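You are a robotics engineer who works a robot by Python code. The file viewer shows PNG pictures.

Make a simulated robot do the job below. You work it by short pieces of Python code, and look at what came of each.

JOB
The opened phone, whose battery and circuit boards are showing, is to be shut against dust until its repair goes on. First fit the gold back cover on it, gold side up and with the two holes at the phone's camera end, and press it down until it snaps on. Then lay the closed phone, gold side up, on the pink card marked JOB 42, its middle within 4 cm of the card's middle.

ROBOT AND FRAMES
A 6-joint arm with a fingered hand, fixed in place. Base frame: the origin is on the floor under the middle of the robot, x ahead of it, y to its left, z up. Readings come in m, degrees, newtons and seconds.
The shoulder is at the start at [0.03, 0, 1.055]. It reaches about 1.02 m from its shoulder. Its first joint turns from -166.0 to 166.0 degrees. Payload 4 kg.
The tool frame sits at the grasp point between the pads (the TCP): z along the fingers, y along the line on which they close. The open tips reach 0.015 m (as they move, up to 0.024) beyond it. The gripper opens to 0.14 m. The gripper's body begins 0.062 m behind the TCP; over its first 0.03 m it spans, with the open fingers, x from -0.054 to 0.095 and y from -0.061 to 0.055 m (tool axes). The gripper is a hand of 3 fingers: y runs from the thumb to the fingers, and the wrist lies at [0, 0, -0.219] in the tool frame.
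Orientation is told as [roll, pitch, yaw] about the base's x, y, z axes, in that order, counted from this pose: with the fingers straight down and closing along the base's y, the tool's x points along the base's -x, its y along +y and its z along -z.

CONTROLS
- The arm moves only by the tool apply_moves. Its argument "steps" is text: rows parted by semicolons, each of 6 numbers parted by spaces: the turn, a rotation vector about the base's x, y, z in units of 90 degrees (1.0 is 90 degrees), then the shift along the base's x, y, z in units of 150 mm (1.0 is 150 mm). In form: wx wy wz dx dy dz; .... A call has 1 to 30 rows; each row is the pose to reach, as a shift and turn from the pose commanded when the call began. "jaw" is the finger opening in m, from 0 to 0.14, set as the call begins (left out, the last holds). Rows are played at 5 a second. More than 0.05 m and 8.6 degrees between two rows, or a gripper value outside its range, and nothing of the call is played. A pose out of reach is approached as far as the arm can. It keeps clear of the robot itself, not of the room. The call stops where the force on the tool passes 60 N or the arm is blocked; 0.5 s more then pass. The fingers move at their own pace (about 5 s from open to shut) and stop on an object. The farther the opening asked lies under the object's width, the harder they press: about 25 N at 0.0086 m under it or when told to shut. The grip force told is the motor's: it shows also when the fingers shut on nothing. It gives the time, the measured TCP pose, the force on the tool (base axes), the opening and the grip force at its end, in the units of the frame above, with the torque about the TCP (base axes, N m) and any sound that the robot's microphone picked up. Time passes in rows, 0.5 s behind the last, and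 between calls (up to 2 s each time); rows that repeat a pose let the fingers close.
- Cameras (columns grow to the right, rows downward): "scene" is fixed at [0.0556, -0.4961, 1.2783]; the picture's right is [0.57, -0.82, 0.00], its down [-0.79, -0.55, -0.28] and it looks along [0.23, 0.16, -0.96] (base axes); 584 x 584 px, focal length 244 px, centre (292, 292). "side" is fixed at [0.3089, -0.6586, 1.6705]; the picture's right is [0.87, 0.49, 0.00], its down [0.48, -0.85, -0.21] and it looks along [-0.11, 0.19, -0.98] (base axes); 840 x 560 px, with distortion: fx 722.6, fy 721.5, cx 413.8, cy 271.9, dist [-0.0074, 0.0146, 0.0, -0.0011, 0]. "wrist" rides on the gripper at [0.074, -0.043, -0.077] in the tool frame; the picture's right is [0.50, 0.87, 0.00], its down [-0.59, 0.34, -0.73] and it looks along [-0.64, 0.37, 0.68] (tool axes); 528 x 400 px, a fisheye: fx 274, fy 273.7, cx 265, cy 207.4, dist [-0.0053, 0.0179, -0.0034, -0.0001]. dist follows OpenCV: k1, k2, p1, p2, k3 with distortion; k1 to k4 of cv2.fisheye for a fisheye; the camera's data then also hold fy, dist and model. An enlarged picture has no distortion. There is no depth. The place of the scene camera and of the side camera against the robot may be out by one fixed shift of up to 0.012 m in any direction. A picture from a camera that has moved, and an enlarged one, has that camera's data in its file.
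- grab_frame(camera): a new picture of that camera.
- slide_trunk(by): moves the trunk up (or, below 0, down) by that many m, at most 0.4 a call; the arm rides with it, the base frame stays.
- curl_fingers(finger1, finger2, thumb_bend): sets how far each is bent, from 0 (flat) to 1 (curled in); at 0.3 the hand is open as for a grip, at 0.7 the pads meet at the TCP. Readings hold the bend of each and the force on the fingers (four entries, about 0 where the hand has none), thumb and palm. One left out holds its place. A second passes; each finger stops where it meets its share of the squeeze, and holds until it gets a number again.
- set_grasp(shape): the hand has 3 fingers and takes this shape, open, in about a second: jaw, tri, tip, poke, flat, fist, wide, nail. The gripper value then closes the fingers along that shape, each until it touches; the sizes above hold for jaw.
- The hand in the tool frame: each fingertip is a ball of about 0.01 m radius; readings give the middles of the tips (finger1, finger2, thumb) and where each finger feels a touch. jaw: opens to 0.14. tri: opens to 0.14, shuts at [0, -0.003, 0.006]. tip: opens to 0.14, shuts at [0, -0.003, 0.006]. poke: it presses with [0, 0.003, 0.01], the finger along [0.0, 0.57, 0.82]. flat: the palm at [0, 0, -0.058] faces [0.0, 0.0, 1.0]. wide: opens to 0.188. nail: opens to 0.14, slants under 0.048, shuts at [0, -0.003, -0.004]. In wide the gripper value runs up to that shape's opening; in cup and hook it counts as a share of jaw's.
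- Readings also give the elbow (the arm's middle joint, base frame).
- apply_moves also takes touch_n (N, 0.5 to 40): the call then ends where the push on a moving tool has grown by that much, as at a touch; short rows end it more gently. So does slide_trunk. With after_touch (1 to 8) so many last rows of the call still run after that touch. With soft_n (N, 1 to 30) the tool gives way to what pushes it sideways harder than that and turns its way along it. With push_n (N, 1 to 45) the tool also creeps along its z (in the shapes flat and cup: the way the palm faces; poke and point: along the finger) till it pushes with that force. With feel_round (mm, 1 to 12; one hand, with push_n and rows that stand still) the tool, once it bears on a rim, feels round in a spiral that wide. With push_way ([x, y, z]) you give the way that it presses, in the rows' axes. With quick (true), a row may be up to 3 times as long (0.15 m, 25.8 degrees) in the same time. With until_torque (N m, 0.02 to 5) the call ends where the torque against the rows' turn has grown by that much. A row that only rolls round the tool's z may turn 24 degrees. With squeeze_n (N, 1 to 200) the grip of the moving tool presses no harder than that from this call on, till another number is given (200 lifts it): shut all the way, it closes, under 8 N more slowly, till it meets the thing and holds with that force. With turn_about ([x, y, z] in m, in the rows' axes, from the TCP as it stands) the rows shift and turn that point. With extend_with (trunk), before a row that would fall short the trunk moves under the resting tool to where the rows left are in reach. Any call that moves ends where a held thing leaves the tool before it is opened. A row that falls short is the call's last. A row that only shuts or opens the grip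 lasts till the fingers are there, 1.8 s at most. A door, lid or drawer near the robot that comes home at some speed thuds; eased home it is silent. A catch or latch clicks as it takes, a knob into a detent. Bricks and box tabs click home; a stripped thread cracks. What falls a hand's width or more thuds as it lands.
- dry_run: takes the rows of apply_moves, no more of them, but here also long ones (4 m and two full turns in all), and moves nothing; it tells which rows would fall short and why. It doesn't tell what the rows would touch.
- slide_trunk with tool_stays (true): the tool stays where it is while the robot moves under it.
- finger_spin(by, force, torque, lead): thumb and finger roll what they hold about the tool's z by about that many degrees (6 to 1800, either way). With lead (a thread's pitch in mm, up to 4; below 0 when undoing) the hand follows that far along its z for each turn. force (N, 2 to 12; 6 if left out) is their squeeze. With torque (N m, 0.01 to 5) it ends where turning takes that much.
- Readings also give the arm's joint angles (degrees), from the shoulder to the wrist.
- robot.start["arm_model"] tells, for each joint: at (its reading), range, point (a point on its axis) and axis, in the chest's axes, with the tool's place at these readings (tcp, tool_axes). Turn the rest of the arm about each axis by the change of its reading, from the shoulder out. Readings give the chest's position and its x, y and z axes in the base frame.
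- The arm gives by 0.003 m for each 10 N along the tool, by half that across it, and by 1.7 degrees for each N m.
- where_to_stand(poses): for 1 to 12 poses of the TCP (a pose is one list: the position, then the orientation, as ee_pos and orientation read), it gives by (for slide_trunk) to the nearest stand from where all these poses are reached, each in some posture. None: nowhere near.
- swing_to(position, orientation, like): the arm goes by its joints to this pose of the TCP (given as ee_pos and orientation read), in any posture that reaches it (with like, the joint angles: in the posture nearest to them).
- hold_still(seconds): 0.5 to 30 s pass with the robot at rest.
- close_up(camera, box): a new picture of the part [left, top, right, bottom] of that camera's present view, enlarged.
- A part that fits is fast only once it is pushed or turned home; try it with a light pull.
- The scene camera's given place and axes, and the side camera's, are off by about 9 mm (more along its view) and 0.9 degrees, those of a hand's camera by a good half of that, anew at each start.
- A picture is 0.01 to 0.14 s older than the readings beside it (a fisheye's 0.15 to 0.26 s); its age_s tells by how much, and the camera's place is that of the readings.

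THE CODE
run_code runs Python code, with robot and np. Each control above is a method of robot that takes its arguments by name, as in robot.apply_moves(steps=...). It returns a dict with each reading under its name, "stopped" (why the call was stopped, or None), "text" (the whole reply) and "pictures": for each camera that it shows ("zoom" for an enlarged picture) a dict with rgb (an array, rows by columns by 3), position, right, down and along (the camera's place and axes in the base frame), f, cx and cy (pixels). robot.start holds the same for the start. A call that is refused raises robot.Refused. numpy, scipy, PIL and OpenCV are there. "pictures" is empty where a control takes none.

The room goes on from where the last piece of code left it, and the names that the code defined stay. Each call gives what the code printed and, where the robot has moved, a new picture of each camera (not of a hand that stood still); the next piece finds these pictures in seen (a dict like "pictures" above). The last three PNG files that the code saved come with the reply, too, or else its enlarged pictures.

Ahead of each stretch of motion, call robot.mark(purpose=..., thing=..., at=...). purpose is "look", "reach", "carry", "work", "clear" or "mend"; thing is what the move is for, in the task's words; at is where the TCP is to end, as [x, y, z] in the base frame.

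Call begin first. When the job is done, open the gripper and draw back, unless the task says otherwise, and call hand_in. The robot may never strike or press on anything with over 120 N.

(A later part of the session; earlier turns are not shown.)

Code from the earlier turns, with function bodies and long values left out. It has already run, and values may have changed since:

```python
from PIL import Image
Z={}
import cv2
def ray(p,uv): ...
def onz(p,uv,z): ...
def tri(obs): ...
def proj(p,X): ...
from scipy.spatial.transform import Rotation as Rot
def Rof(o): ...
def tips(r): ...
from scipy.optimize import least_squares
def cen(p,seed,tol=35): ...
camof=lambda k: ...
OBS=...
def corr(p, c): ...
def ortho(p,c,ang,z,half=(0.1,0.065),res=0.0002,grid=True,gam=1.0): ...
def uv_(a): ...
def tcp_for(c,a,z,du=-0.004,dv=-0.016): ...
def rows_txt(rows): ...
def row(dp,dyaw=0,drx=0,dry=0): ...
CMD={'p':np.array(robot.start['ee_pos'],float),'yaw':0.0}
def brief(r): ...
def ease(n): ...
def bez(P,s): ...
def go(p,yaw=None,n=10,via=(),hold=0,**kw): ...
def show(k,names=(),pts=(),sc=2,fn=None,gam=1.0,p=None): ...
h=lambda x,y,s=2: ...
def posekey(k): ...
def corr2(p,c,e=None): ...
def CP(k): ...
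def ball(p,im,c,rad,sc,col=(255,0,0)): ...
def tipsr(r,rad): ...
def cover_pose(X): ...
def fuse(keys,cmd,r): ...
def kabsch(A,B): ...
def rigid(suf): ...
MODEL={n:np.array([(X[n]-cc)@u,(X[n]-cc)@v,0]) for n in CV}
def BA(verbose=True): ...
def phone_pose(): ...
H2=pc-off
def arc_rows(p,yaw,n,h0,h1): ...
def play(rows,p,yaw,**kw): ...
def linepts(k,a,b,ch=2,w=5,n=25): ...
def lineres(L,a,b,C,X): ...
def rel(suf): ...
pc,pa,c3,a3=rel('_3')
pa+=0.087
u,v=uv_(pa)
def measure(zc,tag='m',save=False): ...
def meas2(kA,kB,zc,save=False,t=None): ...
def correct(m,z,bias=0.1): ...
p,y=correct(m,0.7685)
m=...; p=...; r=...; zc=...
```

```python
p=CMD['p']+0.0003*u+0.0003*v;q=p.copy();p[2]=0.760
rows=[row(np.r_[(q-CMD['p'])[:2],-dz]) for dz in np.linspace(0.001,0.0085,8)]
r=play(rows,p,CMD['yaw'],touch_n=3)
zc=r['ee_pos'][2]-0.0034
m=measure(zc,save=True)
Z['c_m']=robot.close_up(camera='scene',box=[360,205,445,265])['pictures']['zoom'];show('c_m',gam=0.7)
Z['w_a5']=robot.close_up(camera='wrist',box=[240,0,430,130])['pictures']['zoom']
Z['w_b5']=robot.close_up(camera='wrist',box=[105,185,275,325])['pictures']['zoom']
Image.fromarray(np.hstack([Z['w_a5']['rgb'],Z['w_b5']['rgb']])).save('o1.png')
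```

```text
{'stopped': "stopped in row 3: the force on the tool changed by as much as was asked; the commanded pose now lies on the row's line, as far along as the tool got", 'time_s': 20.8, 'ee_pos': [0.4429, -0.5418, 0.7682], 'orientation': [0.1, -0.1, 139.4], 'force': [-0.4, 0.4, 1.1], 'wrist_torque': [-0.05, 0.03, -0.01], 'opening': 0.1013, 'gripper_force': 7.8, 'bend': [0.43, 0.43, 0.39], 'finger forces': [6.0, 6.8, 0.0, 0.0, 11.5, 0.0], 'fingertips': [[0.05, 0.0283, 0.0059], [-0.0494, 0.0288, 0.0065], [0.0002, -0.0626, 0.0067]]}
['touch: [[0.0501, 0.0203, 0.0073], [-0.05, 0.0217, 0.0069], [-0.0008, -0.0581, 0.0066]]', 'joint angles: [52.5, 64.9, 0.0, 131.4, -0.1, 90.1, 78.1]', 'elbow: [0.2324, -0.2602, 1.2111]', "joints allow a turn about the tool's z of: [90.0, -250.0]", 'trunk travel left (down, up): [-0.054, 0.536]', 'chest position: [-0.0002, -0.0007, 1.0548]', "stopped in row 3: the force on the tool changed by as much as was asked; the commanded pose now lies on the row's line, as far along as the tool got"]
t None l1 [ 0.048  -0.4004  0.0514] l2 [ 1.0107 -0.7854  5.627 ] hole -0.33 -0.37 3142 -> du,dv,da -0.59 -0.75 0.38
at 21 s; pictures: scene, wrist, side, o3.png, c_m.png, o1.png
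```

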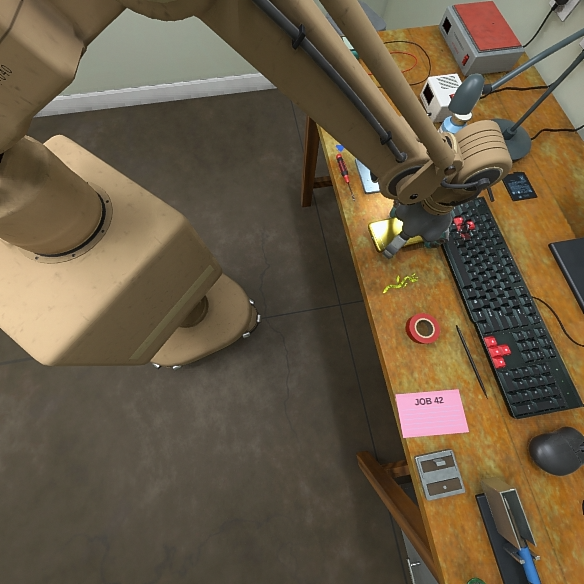

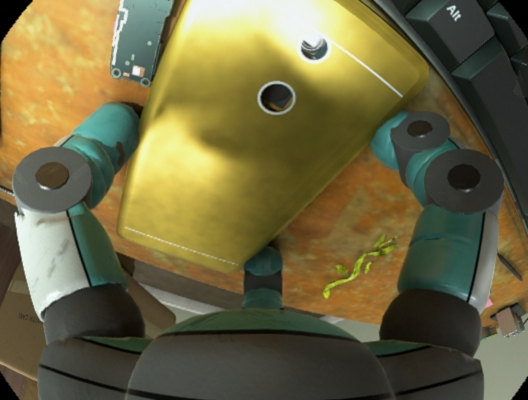

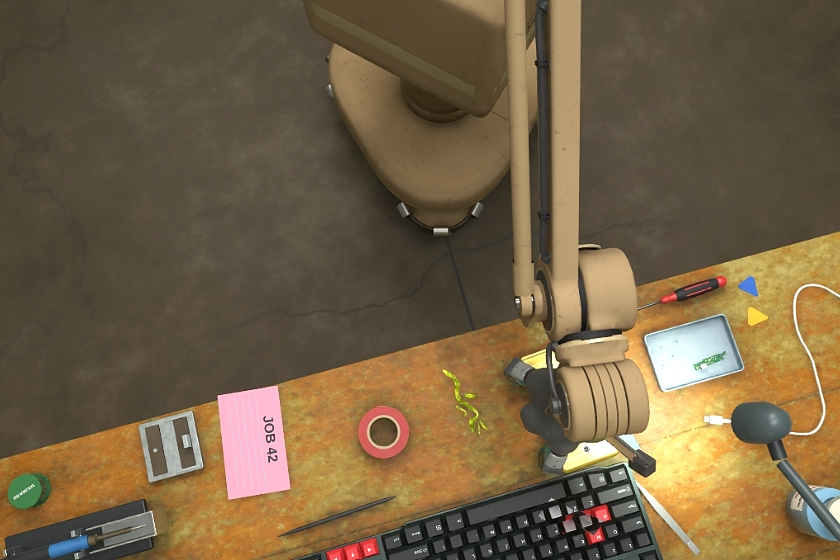

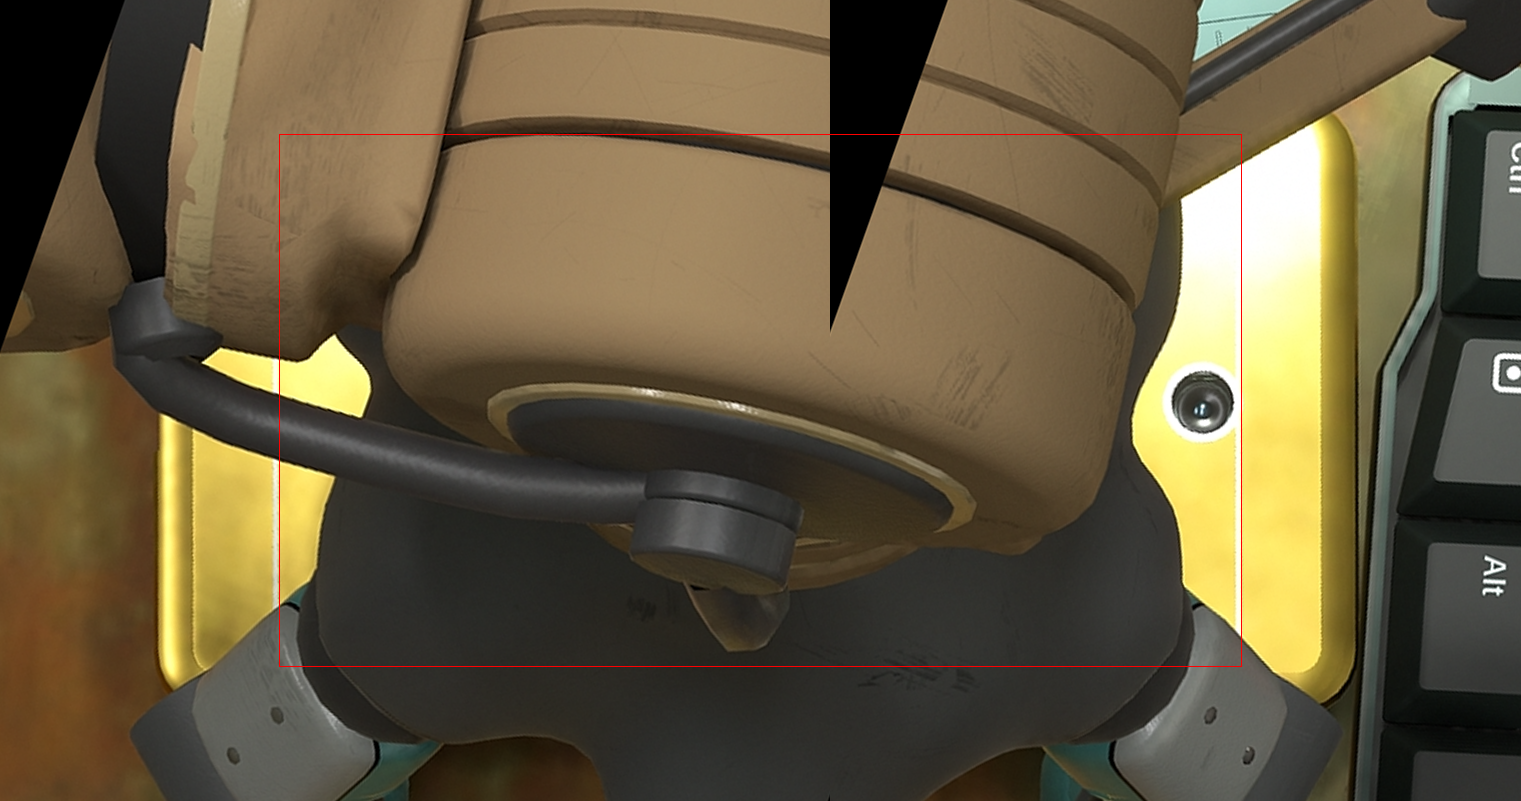

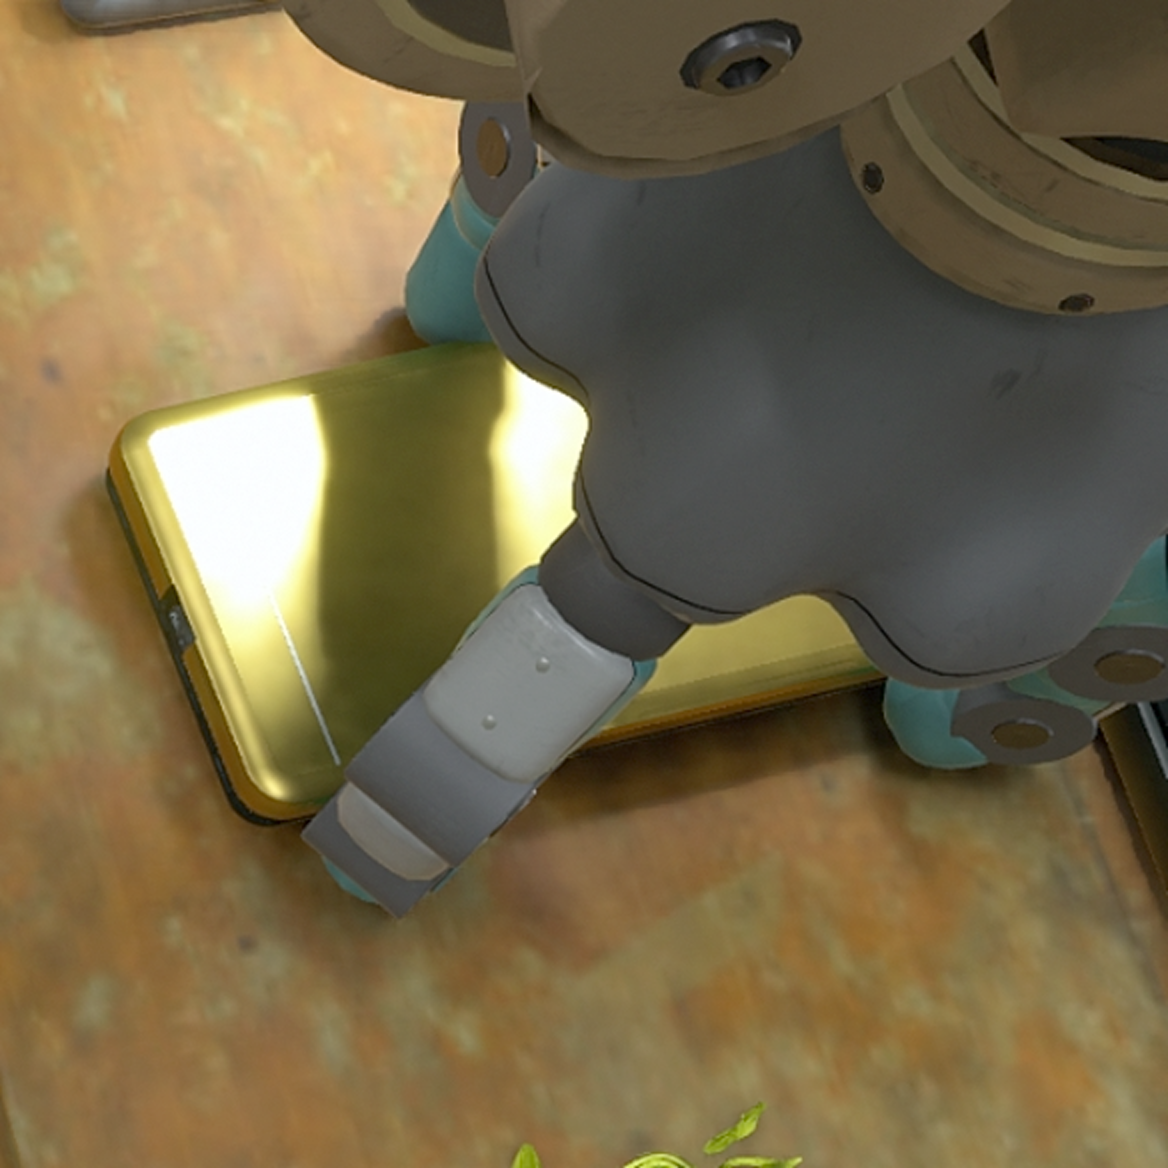

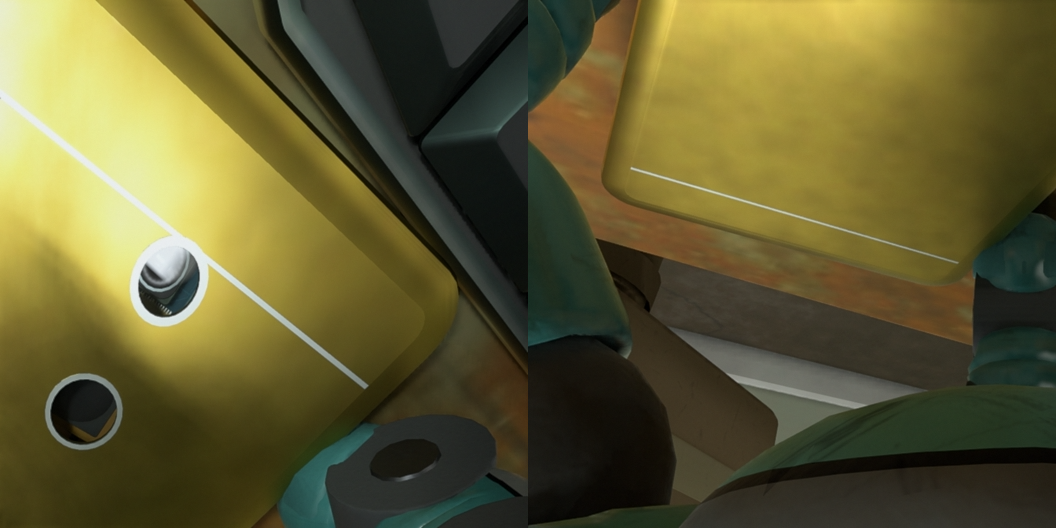

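```python
ZT=r['ee_pos'][2]   # TCP height with the tips on the desk
CMD['p']=np.r_[q[:2],0.7681];GP=CMD['p'].copy()
robot.mark(purpose='clear',thing='gold back cover',at=[float(x) for x in GP])
r=go(GP,n=1,hold=2,jaw=0.113)
m=measure(0.762,save=True)
Z['c_m']=robot.close_up(camera='scene',box=[360,205,445,265])['pictures']['zoom'];show('c_m',gam=0.7)
Z['w_a6']=robot.close_up(camera='wrist',box=[240,0,430,130])['pictures']['zoom']
Z['w_b6']=robot.close_up(camera='wrist',box=[105,185,275,325])['pictures']['zoom']
Image.fromarray(np.hstack([Z['w_a6']['rgb'],Z['w_b6']['rgb']])).resize((1584,792),Image.LANCZOS).save('o1.png')
```

```text
{'stopped': None, 'time_s': 22.7, 'ee_pos': [0.445, -0.5422, 0.7672], 'orientation': [0.1, -0.1, 139.4], 'force': [0.3, -0.7, 0.4], 'wrist_torque': [-0.03, -0.05, -0.02], 'opening': 0.1108, 'gripper_force': 0.0, 'bend': [0.39, 0.4, 0.38], 'finger forces': [0.4, 0.1, 0.0, 0.0, 0.1, 0.1], 'fingertips': [[0.0549, 0.032, 0.0062], [-0.0552, 0.0317, 0.0063], [-0.0003, -0.0677, 0.0052]]}
['mean force: [-0.1, 0.28, 0.87]', 'touch: [[0.0607, 0.0287, 0.0169], -, -]', 'joint angles: [52.6, 65.0, 0.0, 131.4, -0.1, 90.1, 78.1]', 'elbow: [0.2324, -0.2602, 1.2111]', "joints allow a turn about the tool's z of: [90.0, -250.0]", 'trunk travel left (down, up): [-0.054, 0.536]', 'chest position: [-0.0001, -0.0008, 1.0548]']
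t None l1 [ 0.3612 -0.7377  1.1549] l2 [ 0.7123 -0.8346  4.3237] hole 0.02 0.6 2185 -> du,dv,da -0.79 0.13 0.48
at 23 s; pictures: scene, wrist, side, o3.png, c_m.png, o1.png
```

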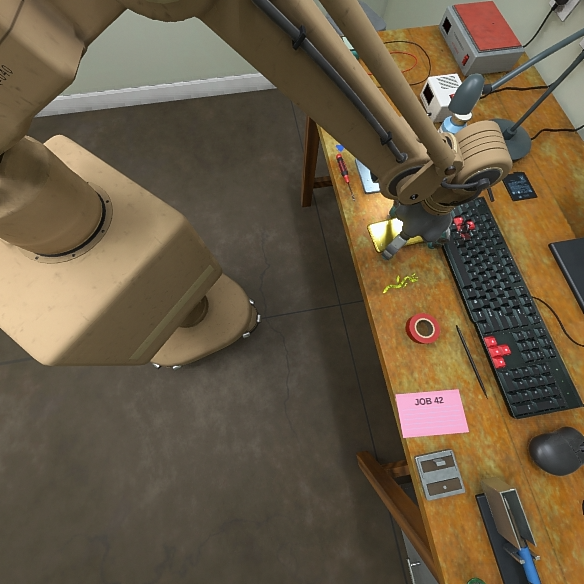

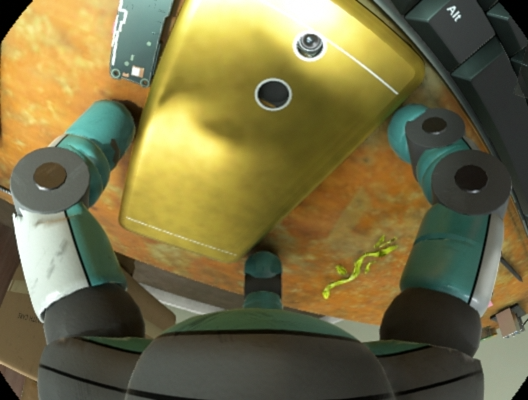

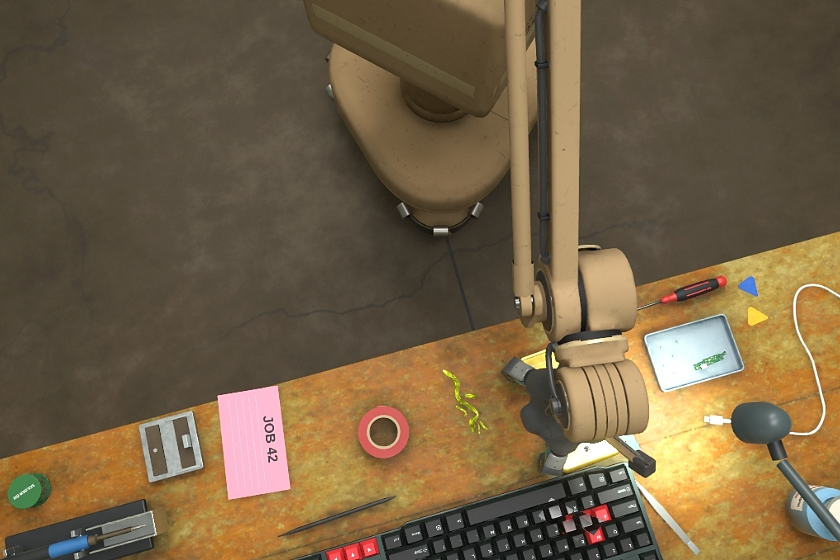

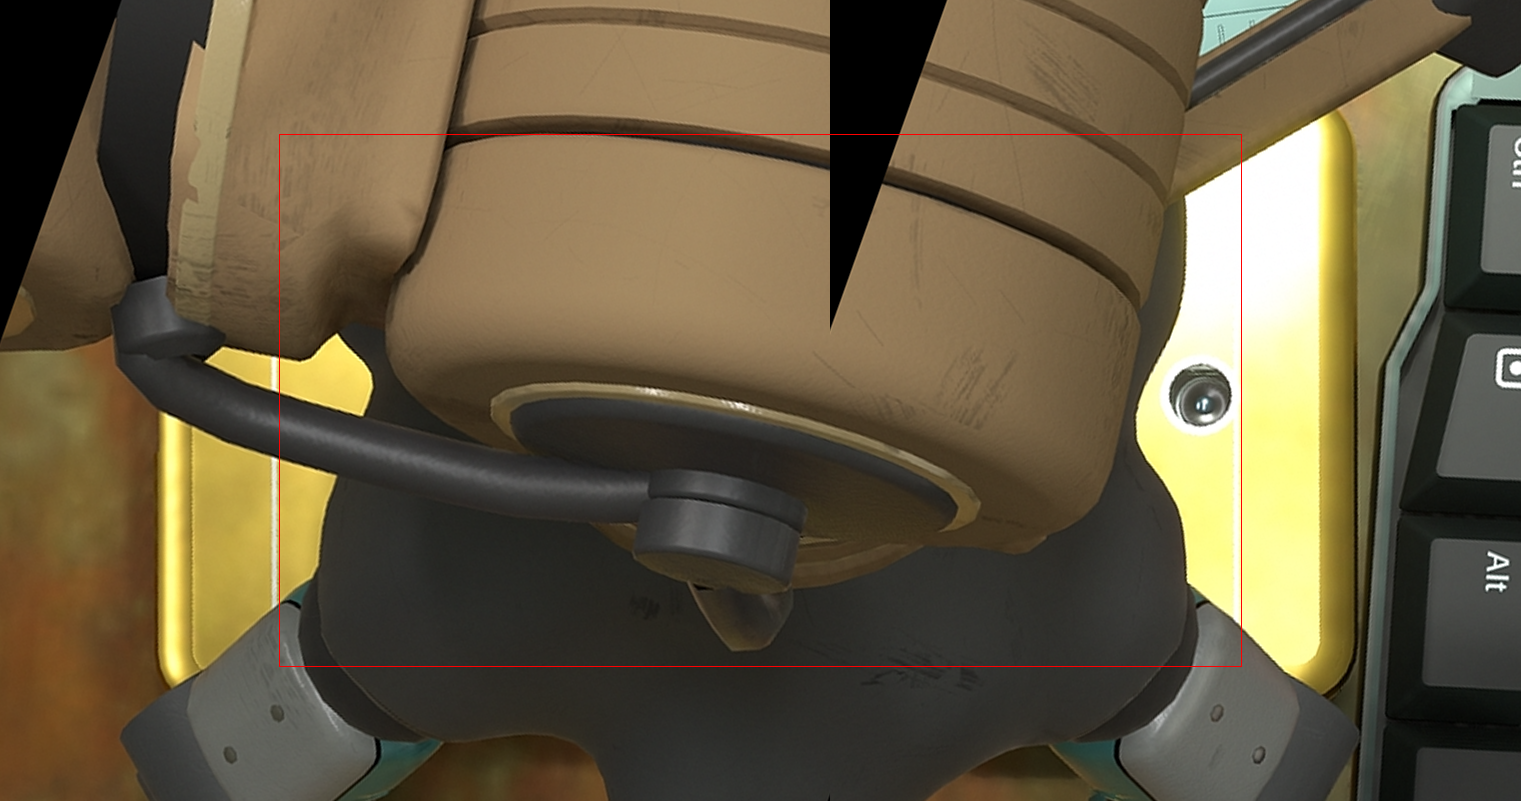

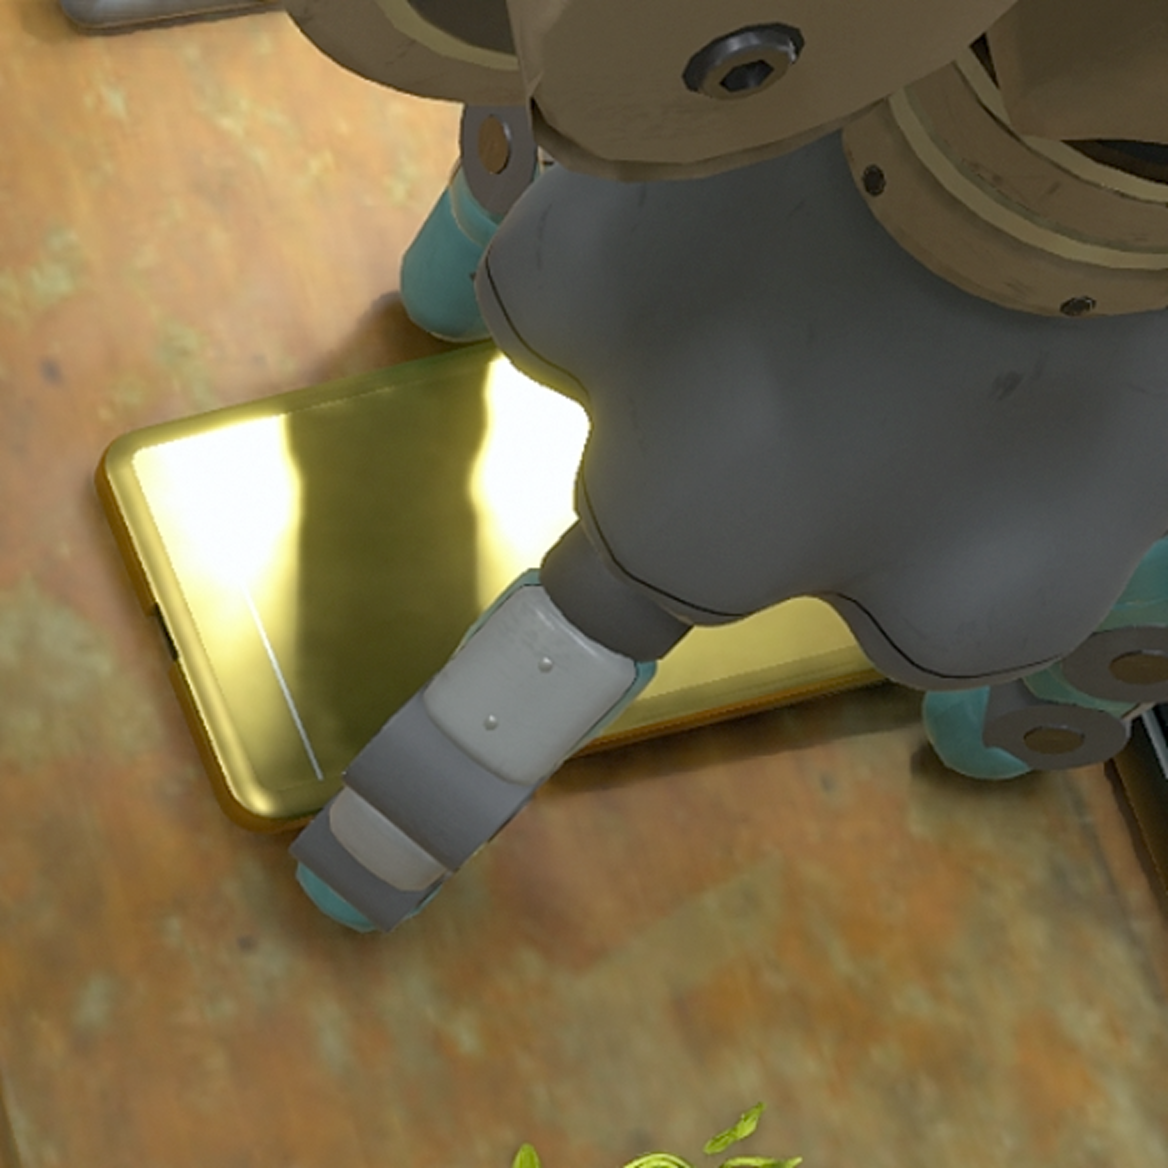

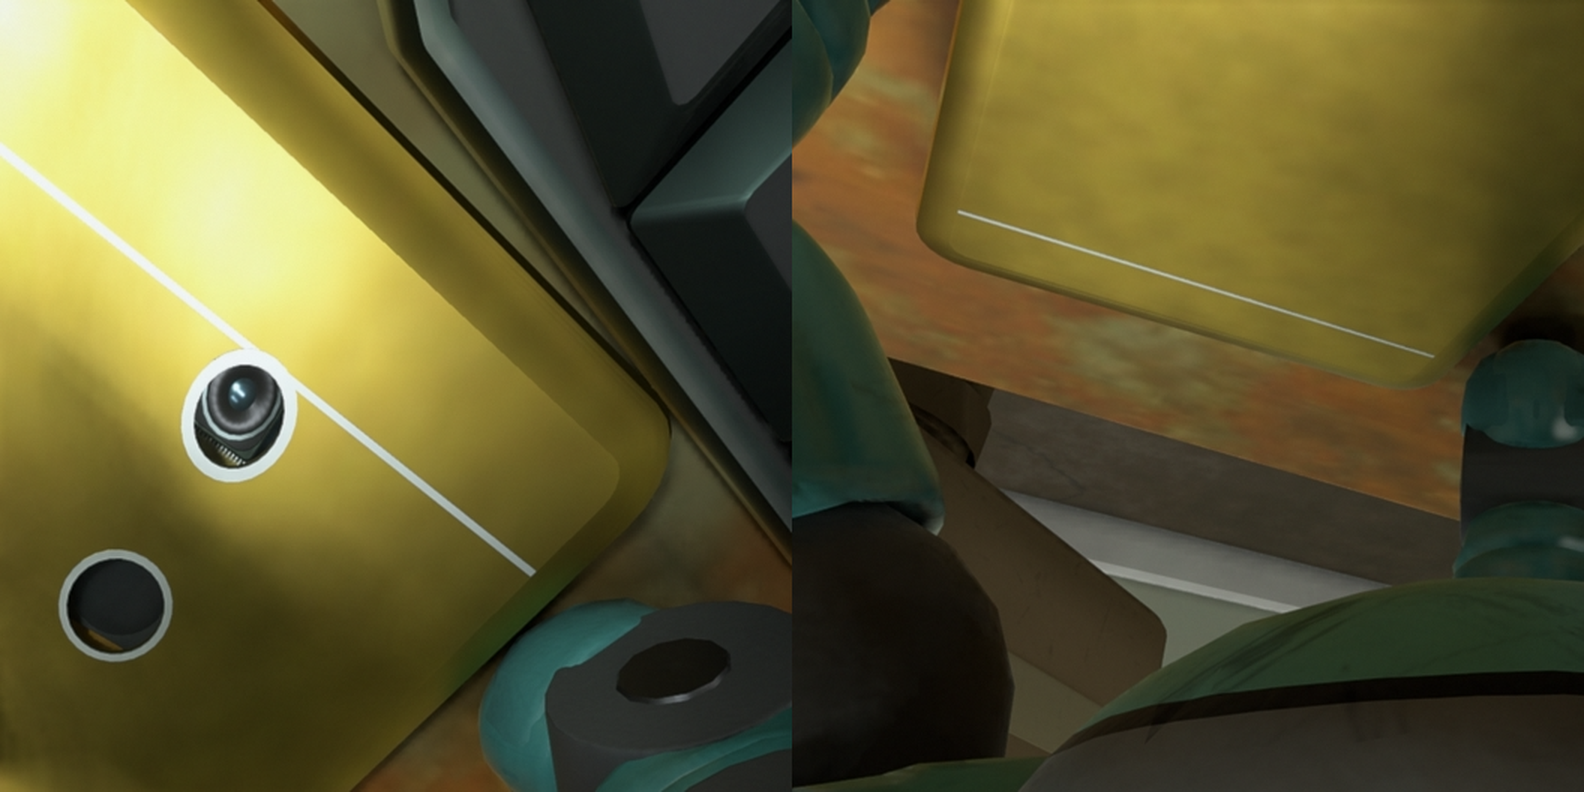

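```python
def pnp_tool(obs):
    # cover pose in a frame level with the tool: (u along tool x, v = -tool y, z up), origin at the TCP
    k0='wrist3';R=Rof([0,0,139.15]);F=np.diag([1.,-1,-1])@R.T;p0=CP(k0)
    def cam(k):
        q=dict(Z[k]);q['position']=F@(p0['position']-H2)
        for a in ['right','down','along']:q[a]=F@p0[a]
        return q
    def res(x):
        Rm=Rot.from_rotvec(x[:3]).as_matrix()
        return np.concatenate([proj(cam(k),Rm@MODEL[n]+x[3:])[0]-uv for n,k,uv in obs])
    s=least_squares(res,[0,0,0,0.004,0.016,-0.004],x_scale=0.01)
    print('tilt/turn',np.degrees(s.x[:3]),'pos mm',s.x[3:]*1000,'res',np.abs(s.fun).max());return s.x
pnp_tool([(n,)+OBS[n+'_2'][0] for n in ['hole','camhole','l1b','l2a','l2b']])
pnp_tool([(n,)+OBS[n+'_3'][0] for n in ['hole','camhole','l1b','l2a','l2b']])
pnp_tool([('hole','w_a5',(84,411.5)),('camhole','w_a5',(169,281.5)),('l1b','w_a5',(367.5,387)),('l2a','w_b5',(102.5,168)),('l2b','w_b5',(430.5,262.5))])
x6=pnp_tool([('hole','w_a6',h(115.5,605.5,1.5)),('camhole','w_a6',h(239,416,1.5)),('l1b','w_a6',h(534,575,1.5)),('l2a','w_b6',h(166,211.5,1.5)),('l2b','w_b6',h(642,356.5,1.5))])
```

```text
tilt/turn [0.5447 0.4768 0.2232] pos mm [ 4.5633 17.0479 -2.6704] res 0.7716924577814552
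tilt/turn [0.3441 0.1659 1.4421] pos mm [ 4.7772 16.7834 -2.798 ] res 0.9894453095874383
tilt/turn [0.2879 0.1344 0.2549] pos mm [ 4.2811 17.9246 -2.8882] res 0.8536241463289684
tilt/turn [ 0.0947 -2.0705  0.2323] pos mm [ 3.7463 18.8141 -6.9798] res 1.36846428820769
at 23 s; pictures: none, as the robot has not moved
```

```python
PR=pc-0.004*v;PR[2]=0.776
robot.mark(purpose='reach',thing='gold back cover',at=[float(x) for x in PR])
p=CMD['p'].copy();p[2]=0.786
r=go(p,n=4)
p=PR.copy();p[2]=0.782
r=go(p,n=12,via=[PR+[0,0,0.011]],jaw=0.04)
if abs(r['opening']-0.04)<0.004:
    rows=[row([0,0,-dz]) for dz in np.linspace(0.0008,0.008,10)]
    p=p.copy();p[2]-=0.008
    r=play(rows,p,CMD['yaw'],touch_n=2.5)
    CMD['p'][:2]=PR[:2]
def looks(zc=0.762):
    try: m=measure(zc,save=True)
    except Exception as e: print(e)
    Z['c_m']=robot.close_up(camera='scene',box=[360,205,445,265])['pictures']['zoom'];show('c_m',gam=0.7)
    Z['w_a7']=robot.close_up(camera='wrist',box=[210,0,430,140])['pictures']['zoom']
    Z['w_b7']=robot.close_up(camera='wrist',box=[105,165,305,305])['pictures']['zoom']
    Image.fromarray(np.hstack([Z['w_a7']['rgb'],Z['w_b7']['rgb']])).resize((1584,792),Image.LANCZOS).save('o1.png')
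looks()
```

```text
{'stopped': None, 'time_s': 23.8, 'ee_pos': [0.4442, -0.5418, 0.786], 'orientation': [0.0, -0.2, 139.4], 'force': [0.1, -0.4, -0.1], 'wrist_torque': [-0.01, 0.0, 0.02], 'opening': 0.1135, 'gripper_force': 0.0, 'bend': [0.38, 0.38, 0.38], 'finger forces': [0.0, 0.1, 0.0, 0.1, 0.0, 0.0], 'fingertips': [[0.058, 0.0335, 0.0058], [-0.0579, 0.0327, 0.0063], [-0.0003, -0.0677, 0.0052]]}
['joint angles: [52.5, 63.0, 0.0, 129.9, -0.1, 90.2, 78.1]', 'elbow: [0.2262, -0.2576, 1.2192]', "joints allow a turn about the tool's z of: [90.0, -250.0]", 'trunk travel left (down, up): [-0.054, 0.536]', 'chest position: [-0.0001, -0.0007, 1.0548]']
{'stopped': None, 'time_s': 27.8, 'ee_pos': [0.4571, -0.5331, 0.782], 'orientation': [0.0, -0.2, 139.4], 'force': [0.0, 1.4, 0.0], 'wrist_torque': [-0.02, -0.02, 0.0], 'opening': 0.0397, 'gripper_force': 0.1, 'bend': [0.59, 0.59, 0.58], 'finger forces': [0.0, 0.1, 0.1, 0.0, 0.1, 0.1], 'fingertips': [[0.0263, 0.015, 0.0065], [-0.0263, 0.0155, 0.0066], [-0.0006, -0.0297, 0.0051]]}
['joint angles: [51.3, 63.6, 0.0, 130.0, -0.1, 90.1, 79.3]', 'elbow: [0.2333, -0.2538, 1.2178]', "joints allow a turn about the tool's z of: [90.0, -250.0]", 'trunk travel left (down, up): [-0.054, 0.536]', 'chest position: [-0.0, -0.0008, 1.0548]']
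{'stopped': "stopped in row 8: the force on the tool changed by as much as was asked; the commanded pose now lies on the row's line, as far along as the tool got", 'time_s': 29.9, 'ee_pos': [0.4575, -0.533, 0.7781], 'orientation': [0.1, -0.1, 139.4], 'force': [0.0, -0.1, 1.9], 'wrist_torque': [-0.02, -0.04, 0.01], 'opening': 0.0398, 'gripper_force': 0.1, 'bend': [0.59, 0.59, 0.58], 'finger forces': [1.3, 0.0, 0.0, 0.0, 0.0, 0.0], 'fingertips': [[0.0256, 0.0155, 0.0046], [-0.0263, 0.0155, 0.0066], [-0.0006, -0.0297, 0.0051]]}
['touch: [[0.0266, 0.0082, 0.0174], -, -]', 'joint angles: [51.3, 64.0, 0.0, 130.4, -0.1, 90.1, 79.3]', 'elbow: [0.2329, -0.2556, 1.2172]', "joints allow a turn about the tool's z of: [90.0, -250.0]", 'trunk travel left (down, up): [-0.054, 0.536]', 'chest position: [-0.0001, -0.0007, 1.0548]', "stopped in row 8: the force on the tool changed by as much as was asked; the commanded pose now lies on the row's line, as far along as the tool got"]
t None l1 [ 3.0125  0.0467 12.7551] l2 [ 0.0769 -0.9092  0.9025] hole 0.5 -0.2 14013 -> du,dv,da -0.43 -2.13 1.99
at 30 s; pictures: scene, wrist, side, o3.png, c_m.png, o1.png
```

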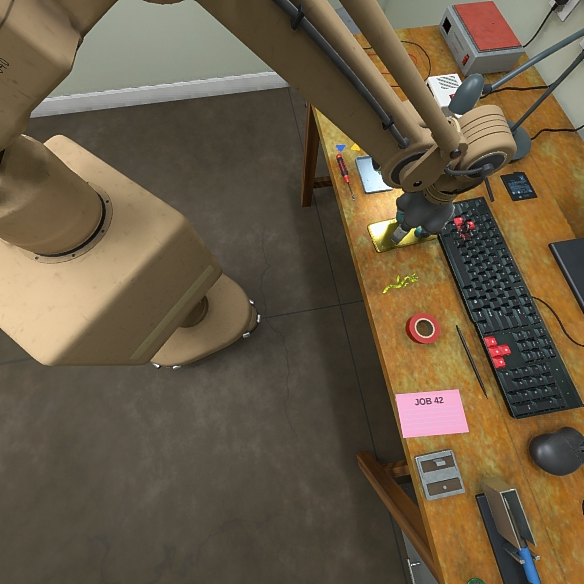

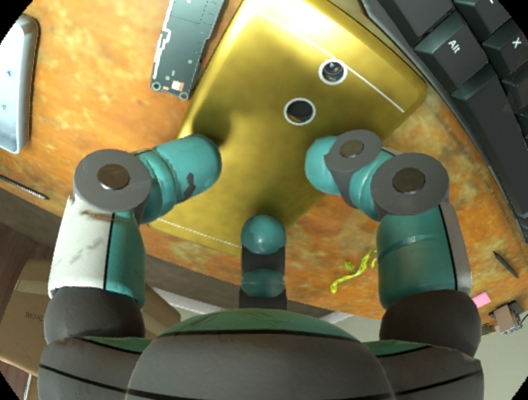

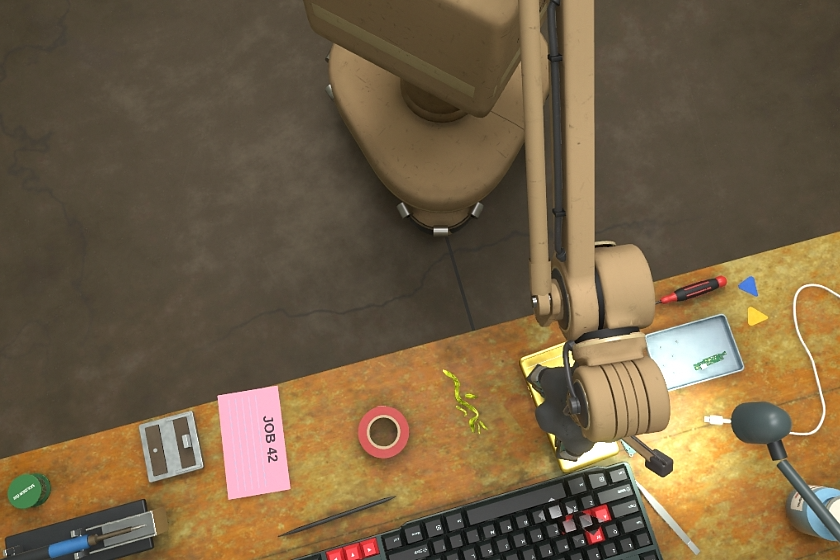

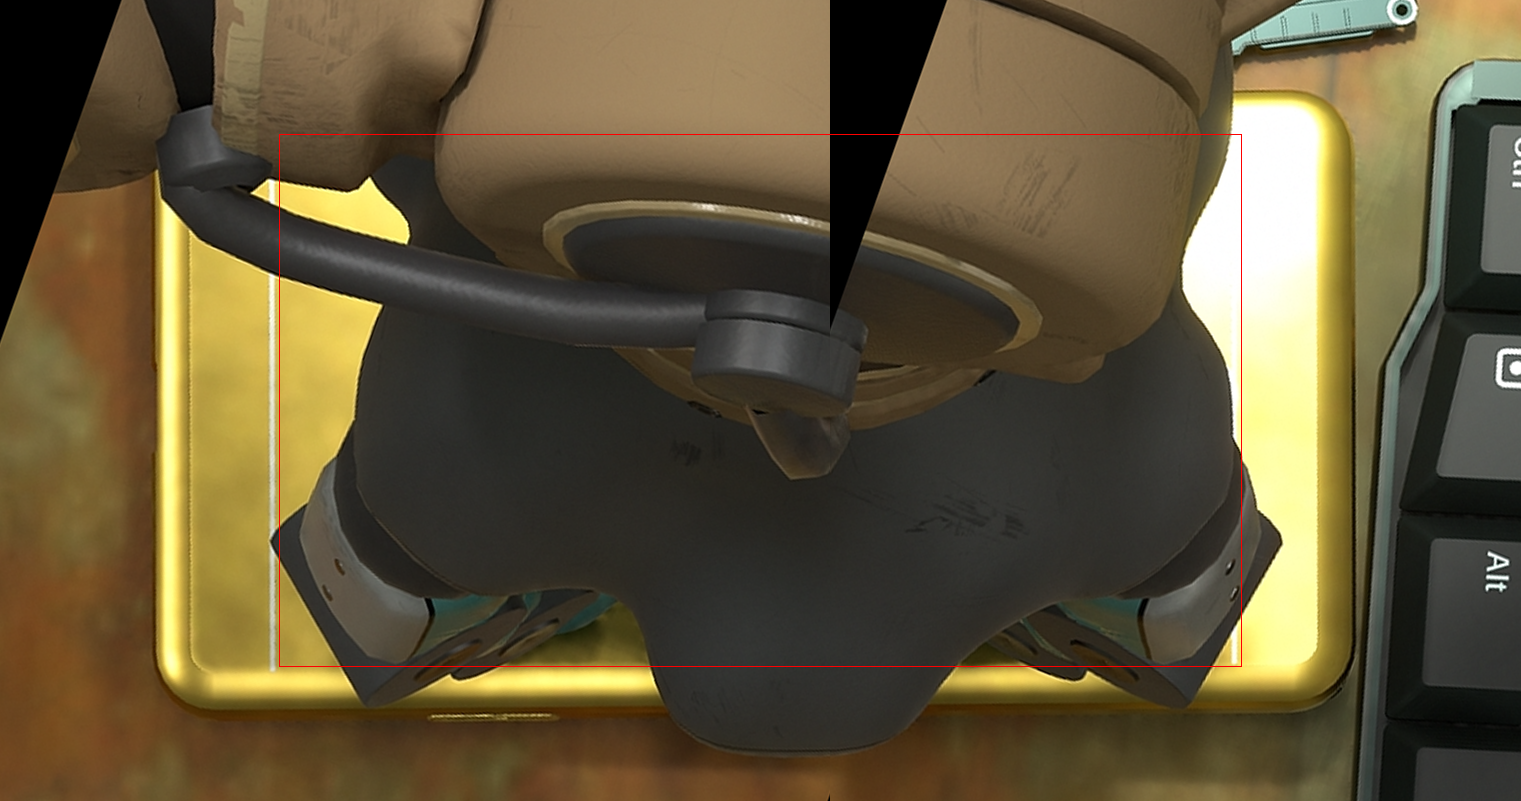

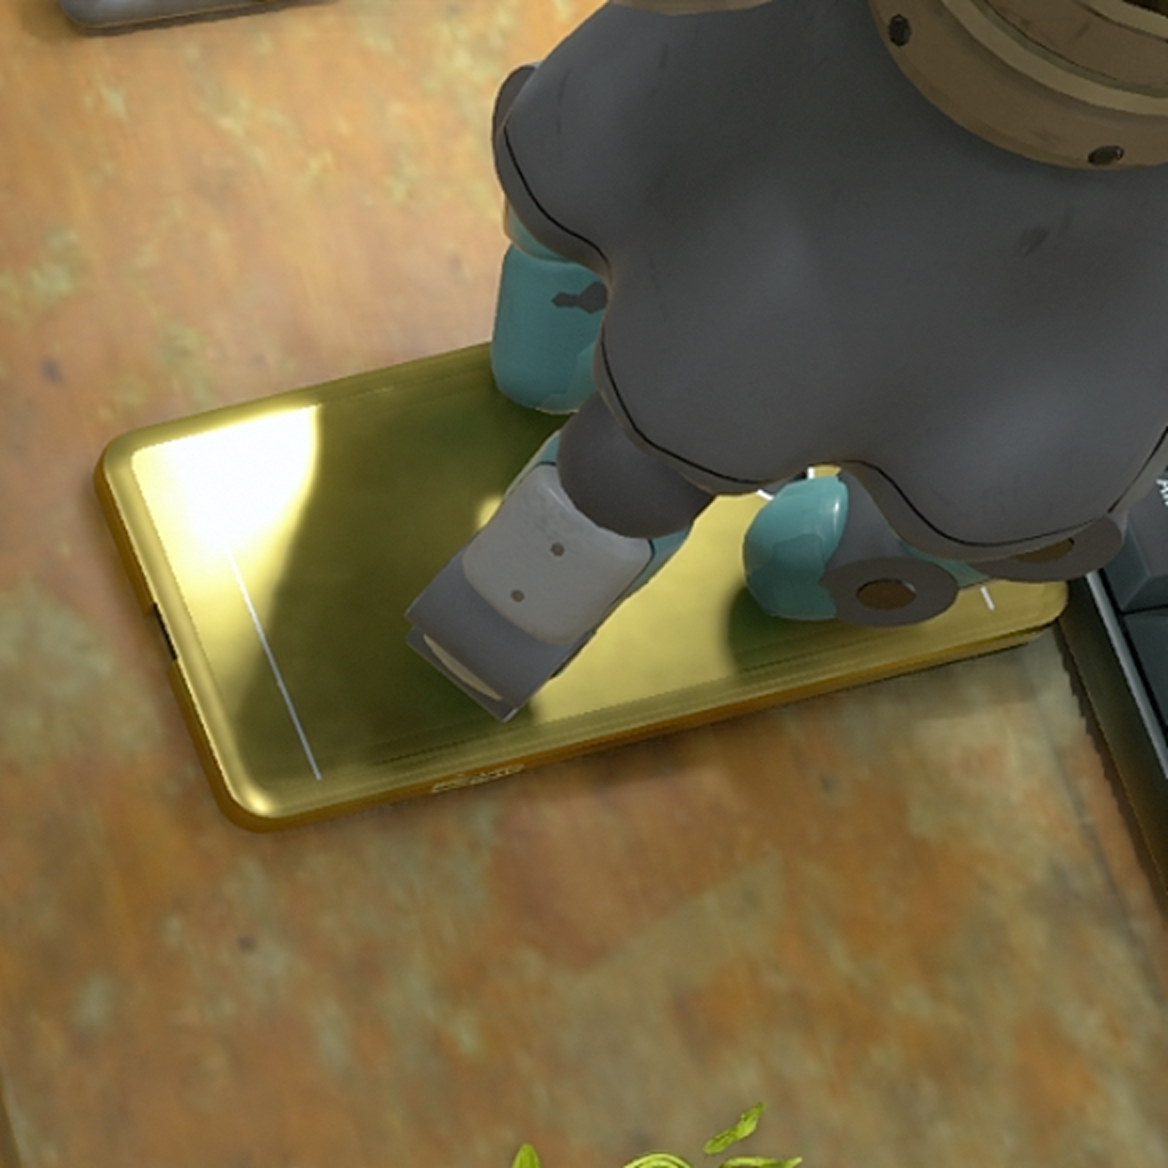

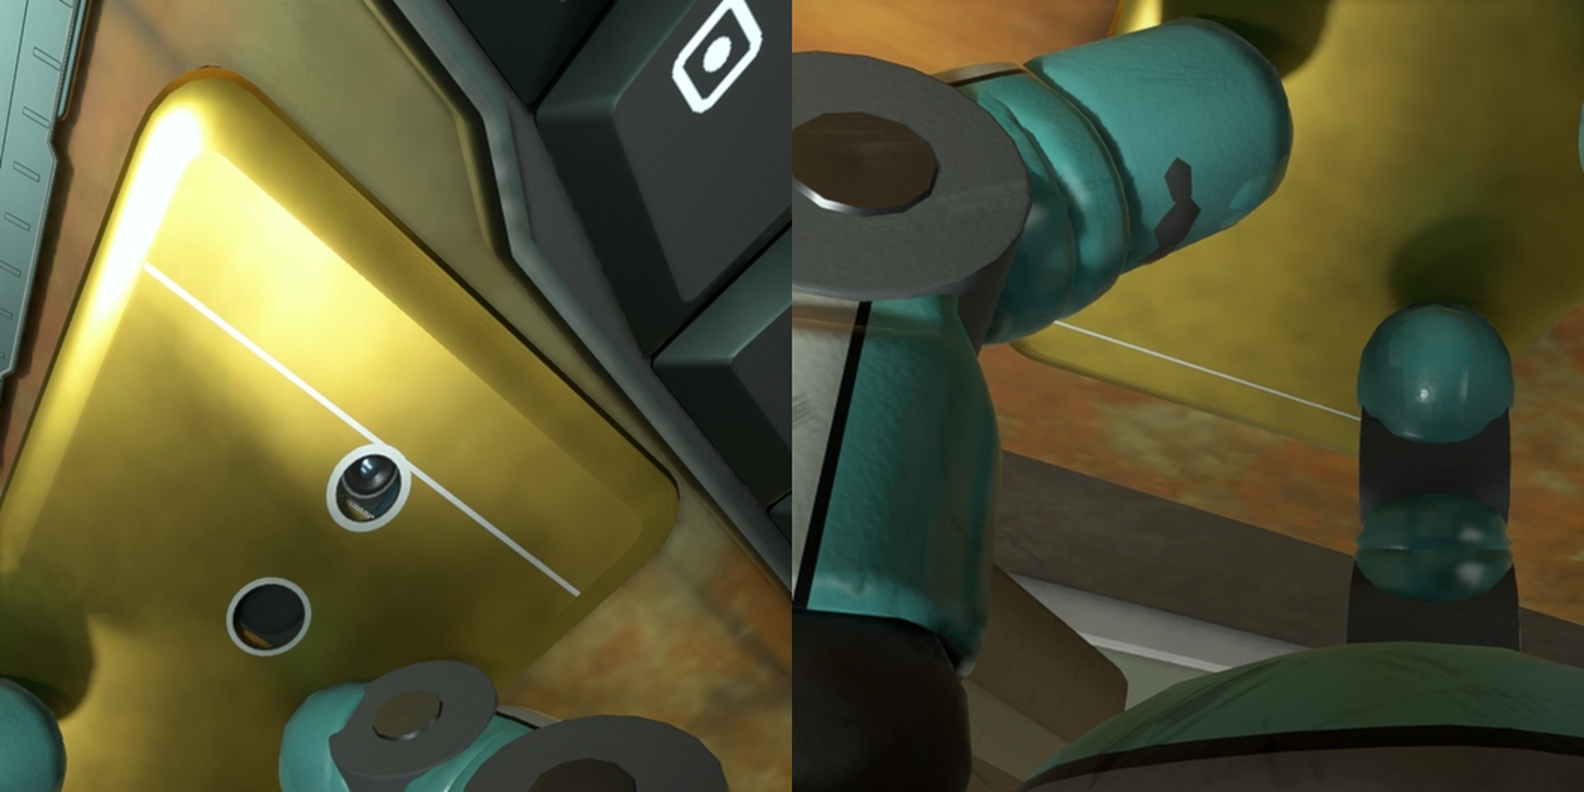

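```python
p=CMD['p']+0.002*u+np.array([0,0,-0.0004])
robot.mark(purpose='work',thing='gold back cover',at=[float(p[0]),float(p[1]),0.772])
r=go(p,n=5,hold=1)
looks()
```

```text
{'stopped': None, 'time_s': 31.1, 'ee_pos': [0.4581, -0.5345, 0.777], 'orientation': [0.0, -0.2, 139.4], 'force': [0.5, 1.2, -0.2], 'wrist_torque': [0.01, 0.0, 0.0], 'opening': 0.0407, 'gripper_force': 0.0, 'bend': [0.59, 0.59, 0.58], 'finger forces': [0.6, 0.1, 0.0, 0.1, 0.0, 0.0], 'fingertips': [[0.0256, 0.0155, 0.0046], [-0.0263, 0.0155, 0.0066], [-0.0006, -0.0297, 0.0051]]}
['touch: [[0.0255, 0.0083, 0.0171], -, -]', 'joint angles: [51.3, 64.3, 0.0, 130.1, -0.1, 90.1, 79.3]', 'elbow: [0.2344, -0.2566, 1.2122]', "joints allow a turn about the tool's z of: [90.0, -250.0]", 'trunk travel left (down, up): [-0.054, 0.536]', 'chest position: [-0.0001, -0.0007, 1.0548]']
t None l1 [ 0.9809  0.4915 14.5042] l2 [ 0.055  -0.5178  0.0638] hole 0.57 -0.17 14321 -> du,dv,da -0.01 -0.81 0.66
at 31 s; pictures: scene, wrist, side, o3.png, c_m.png, o1.png
```

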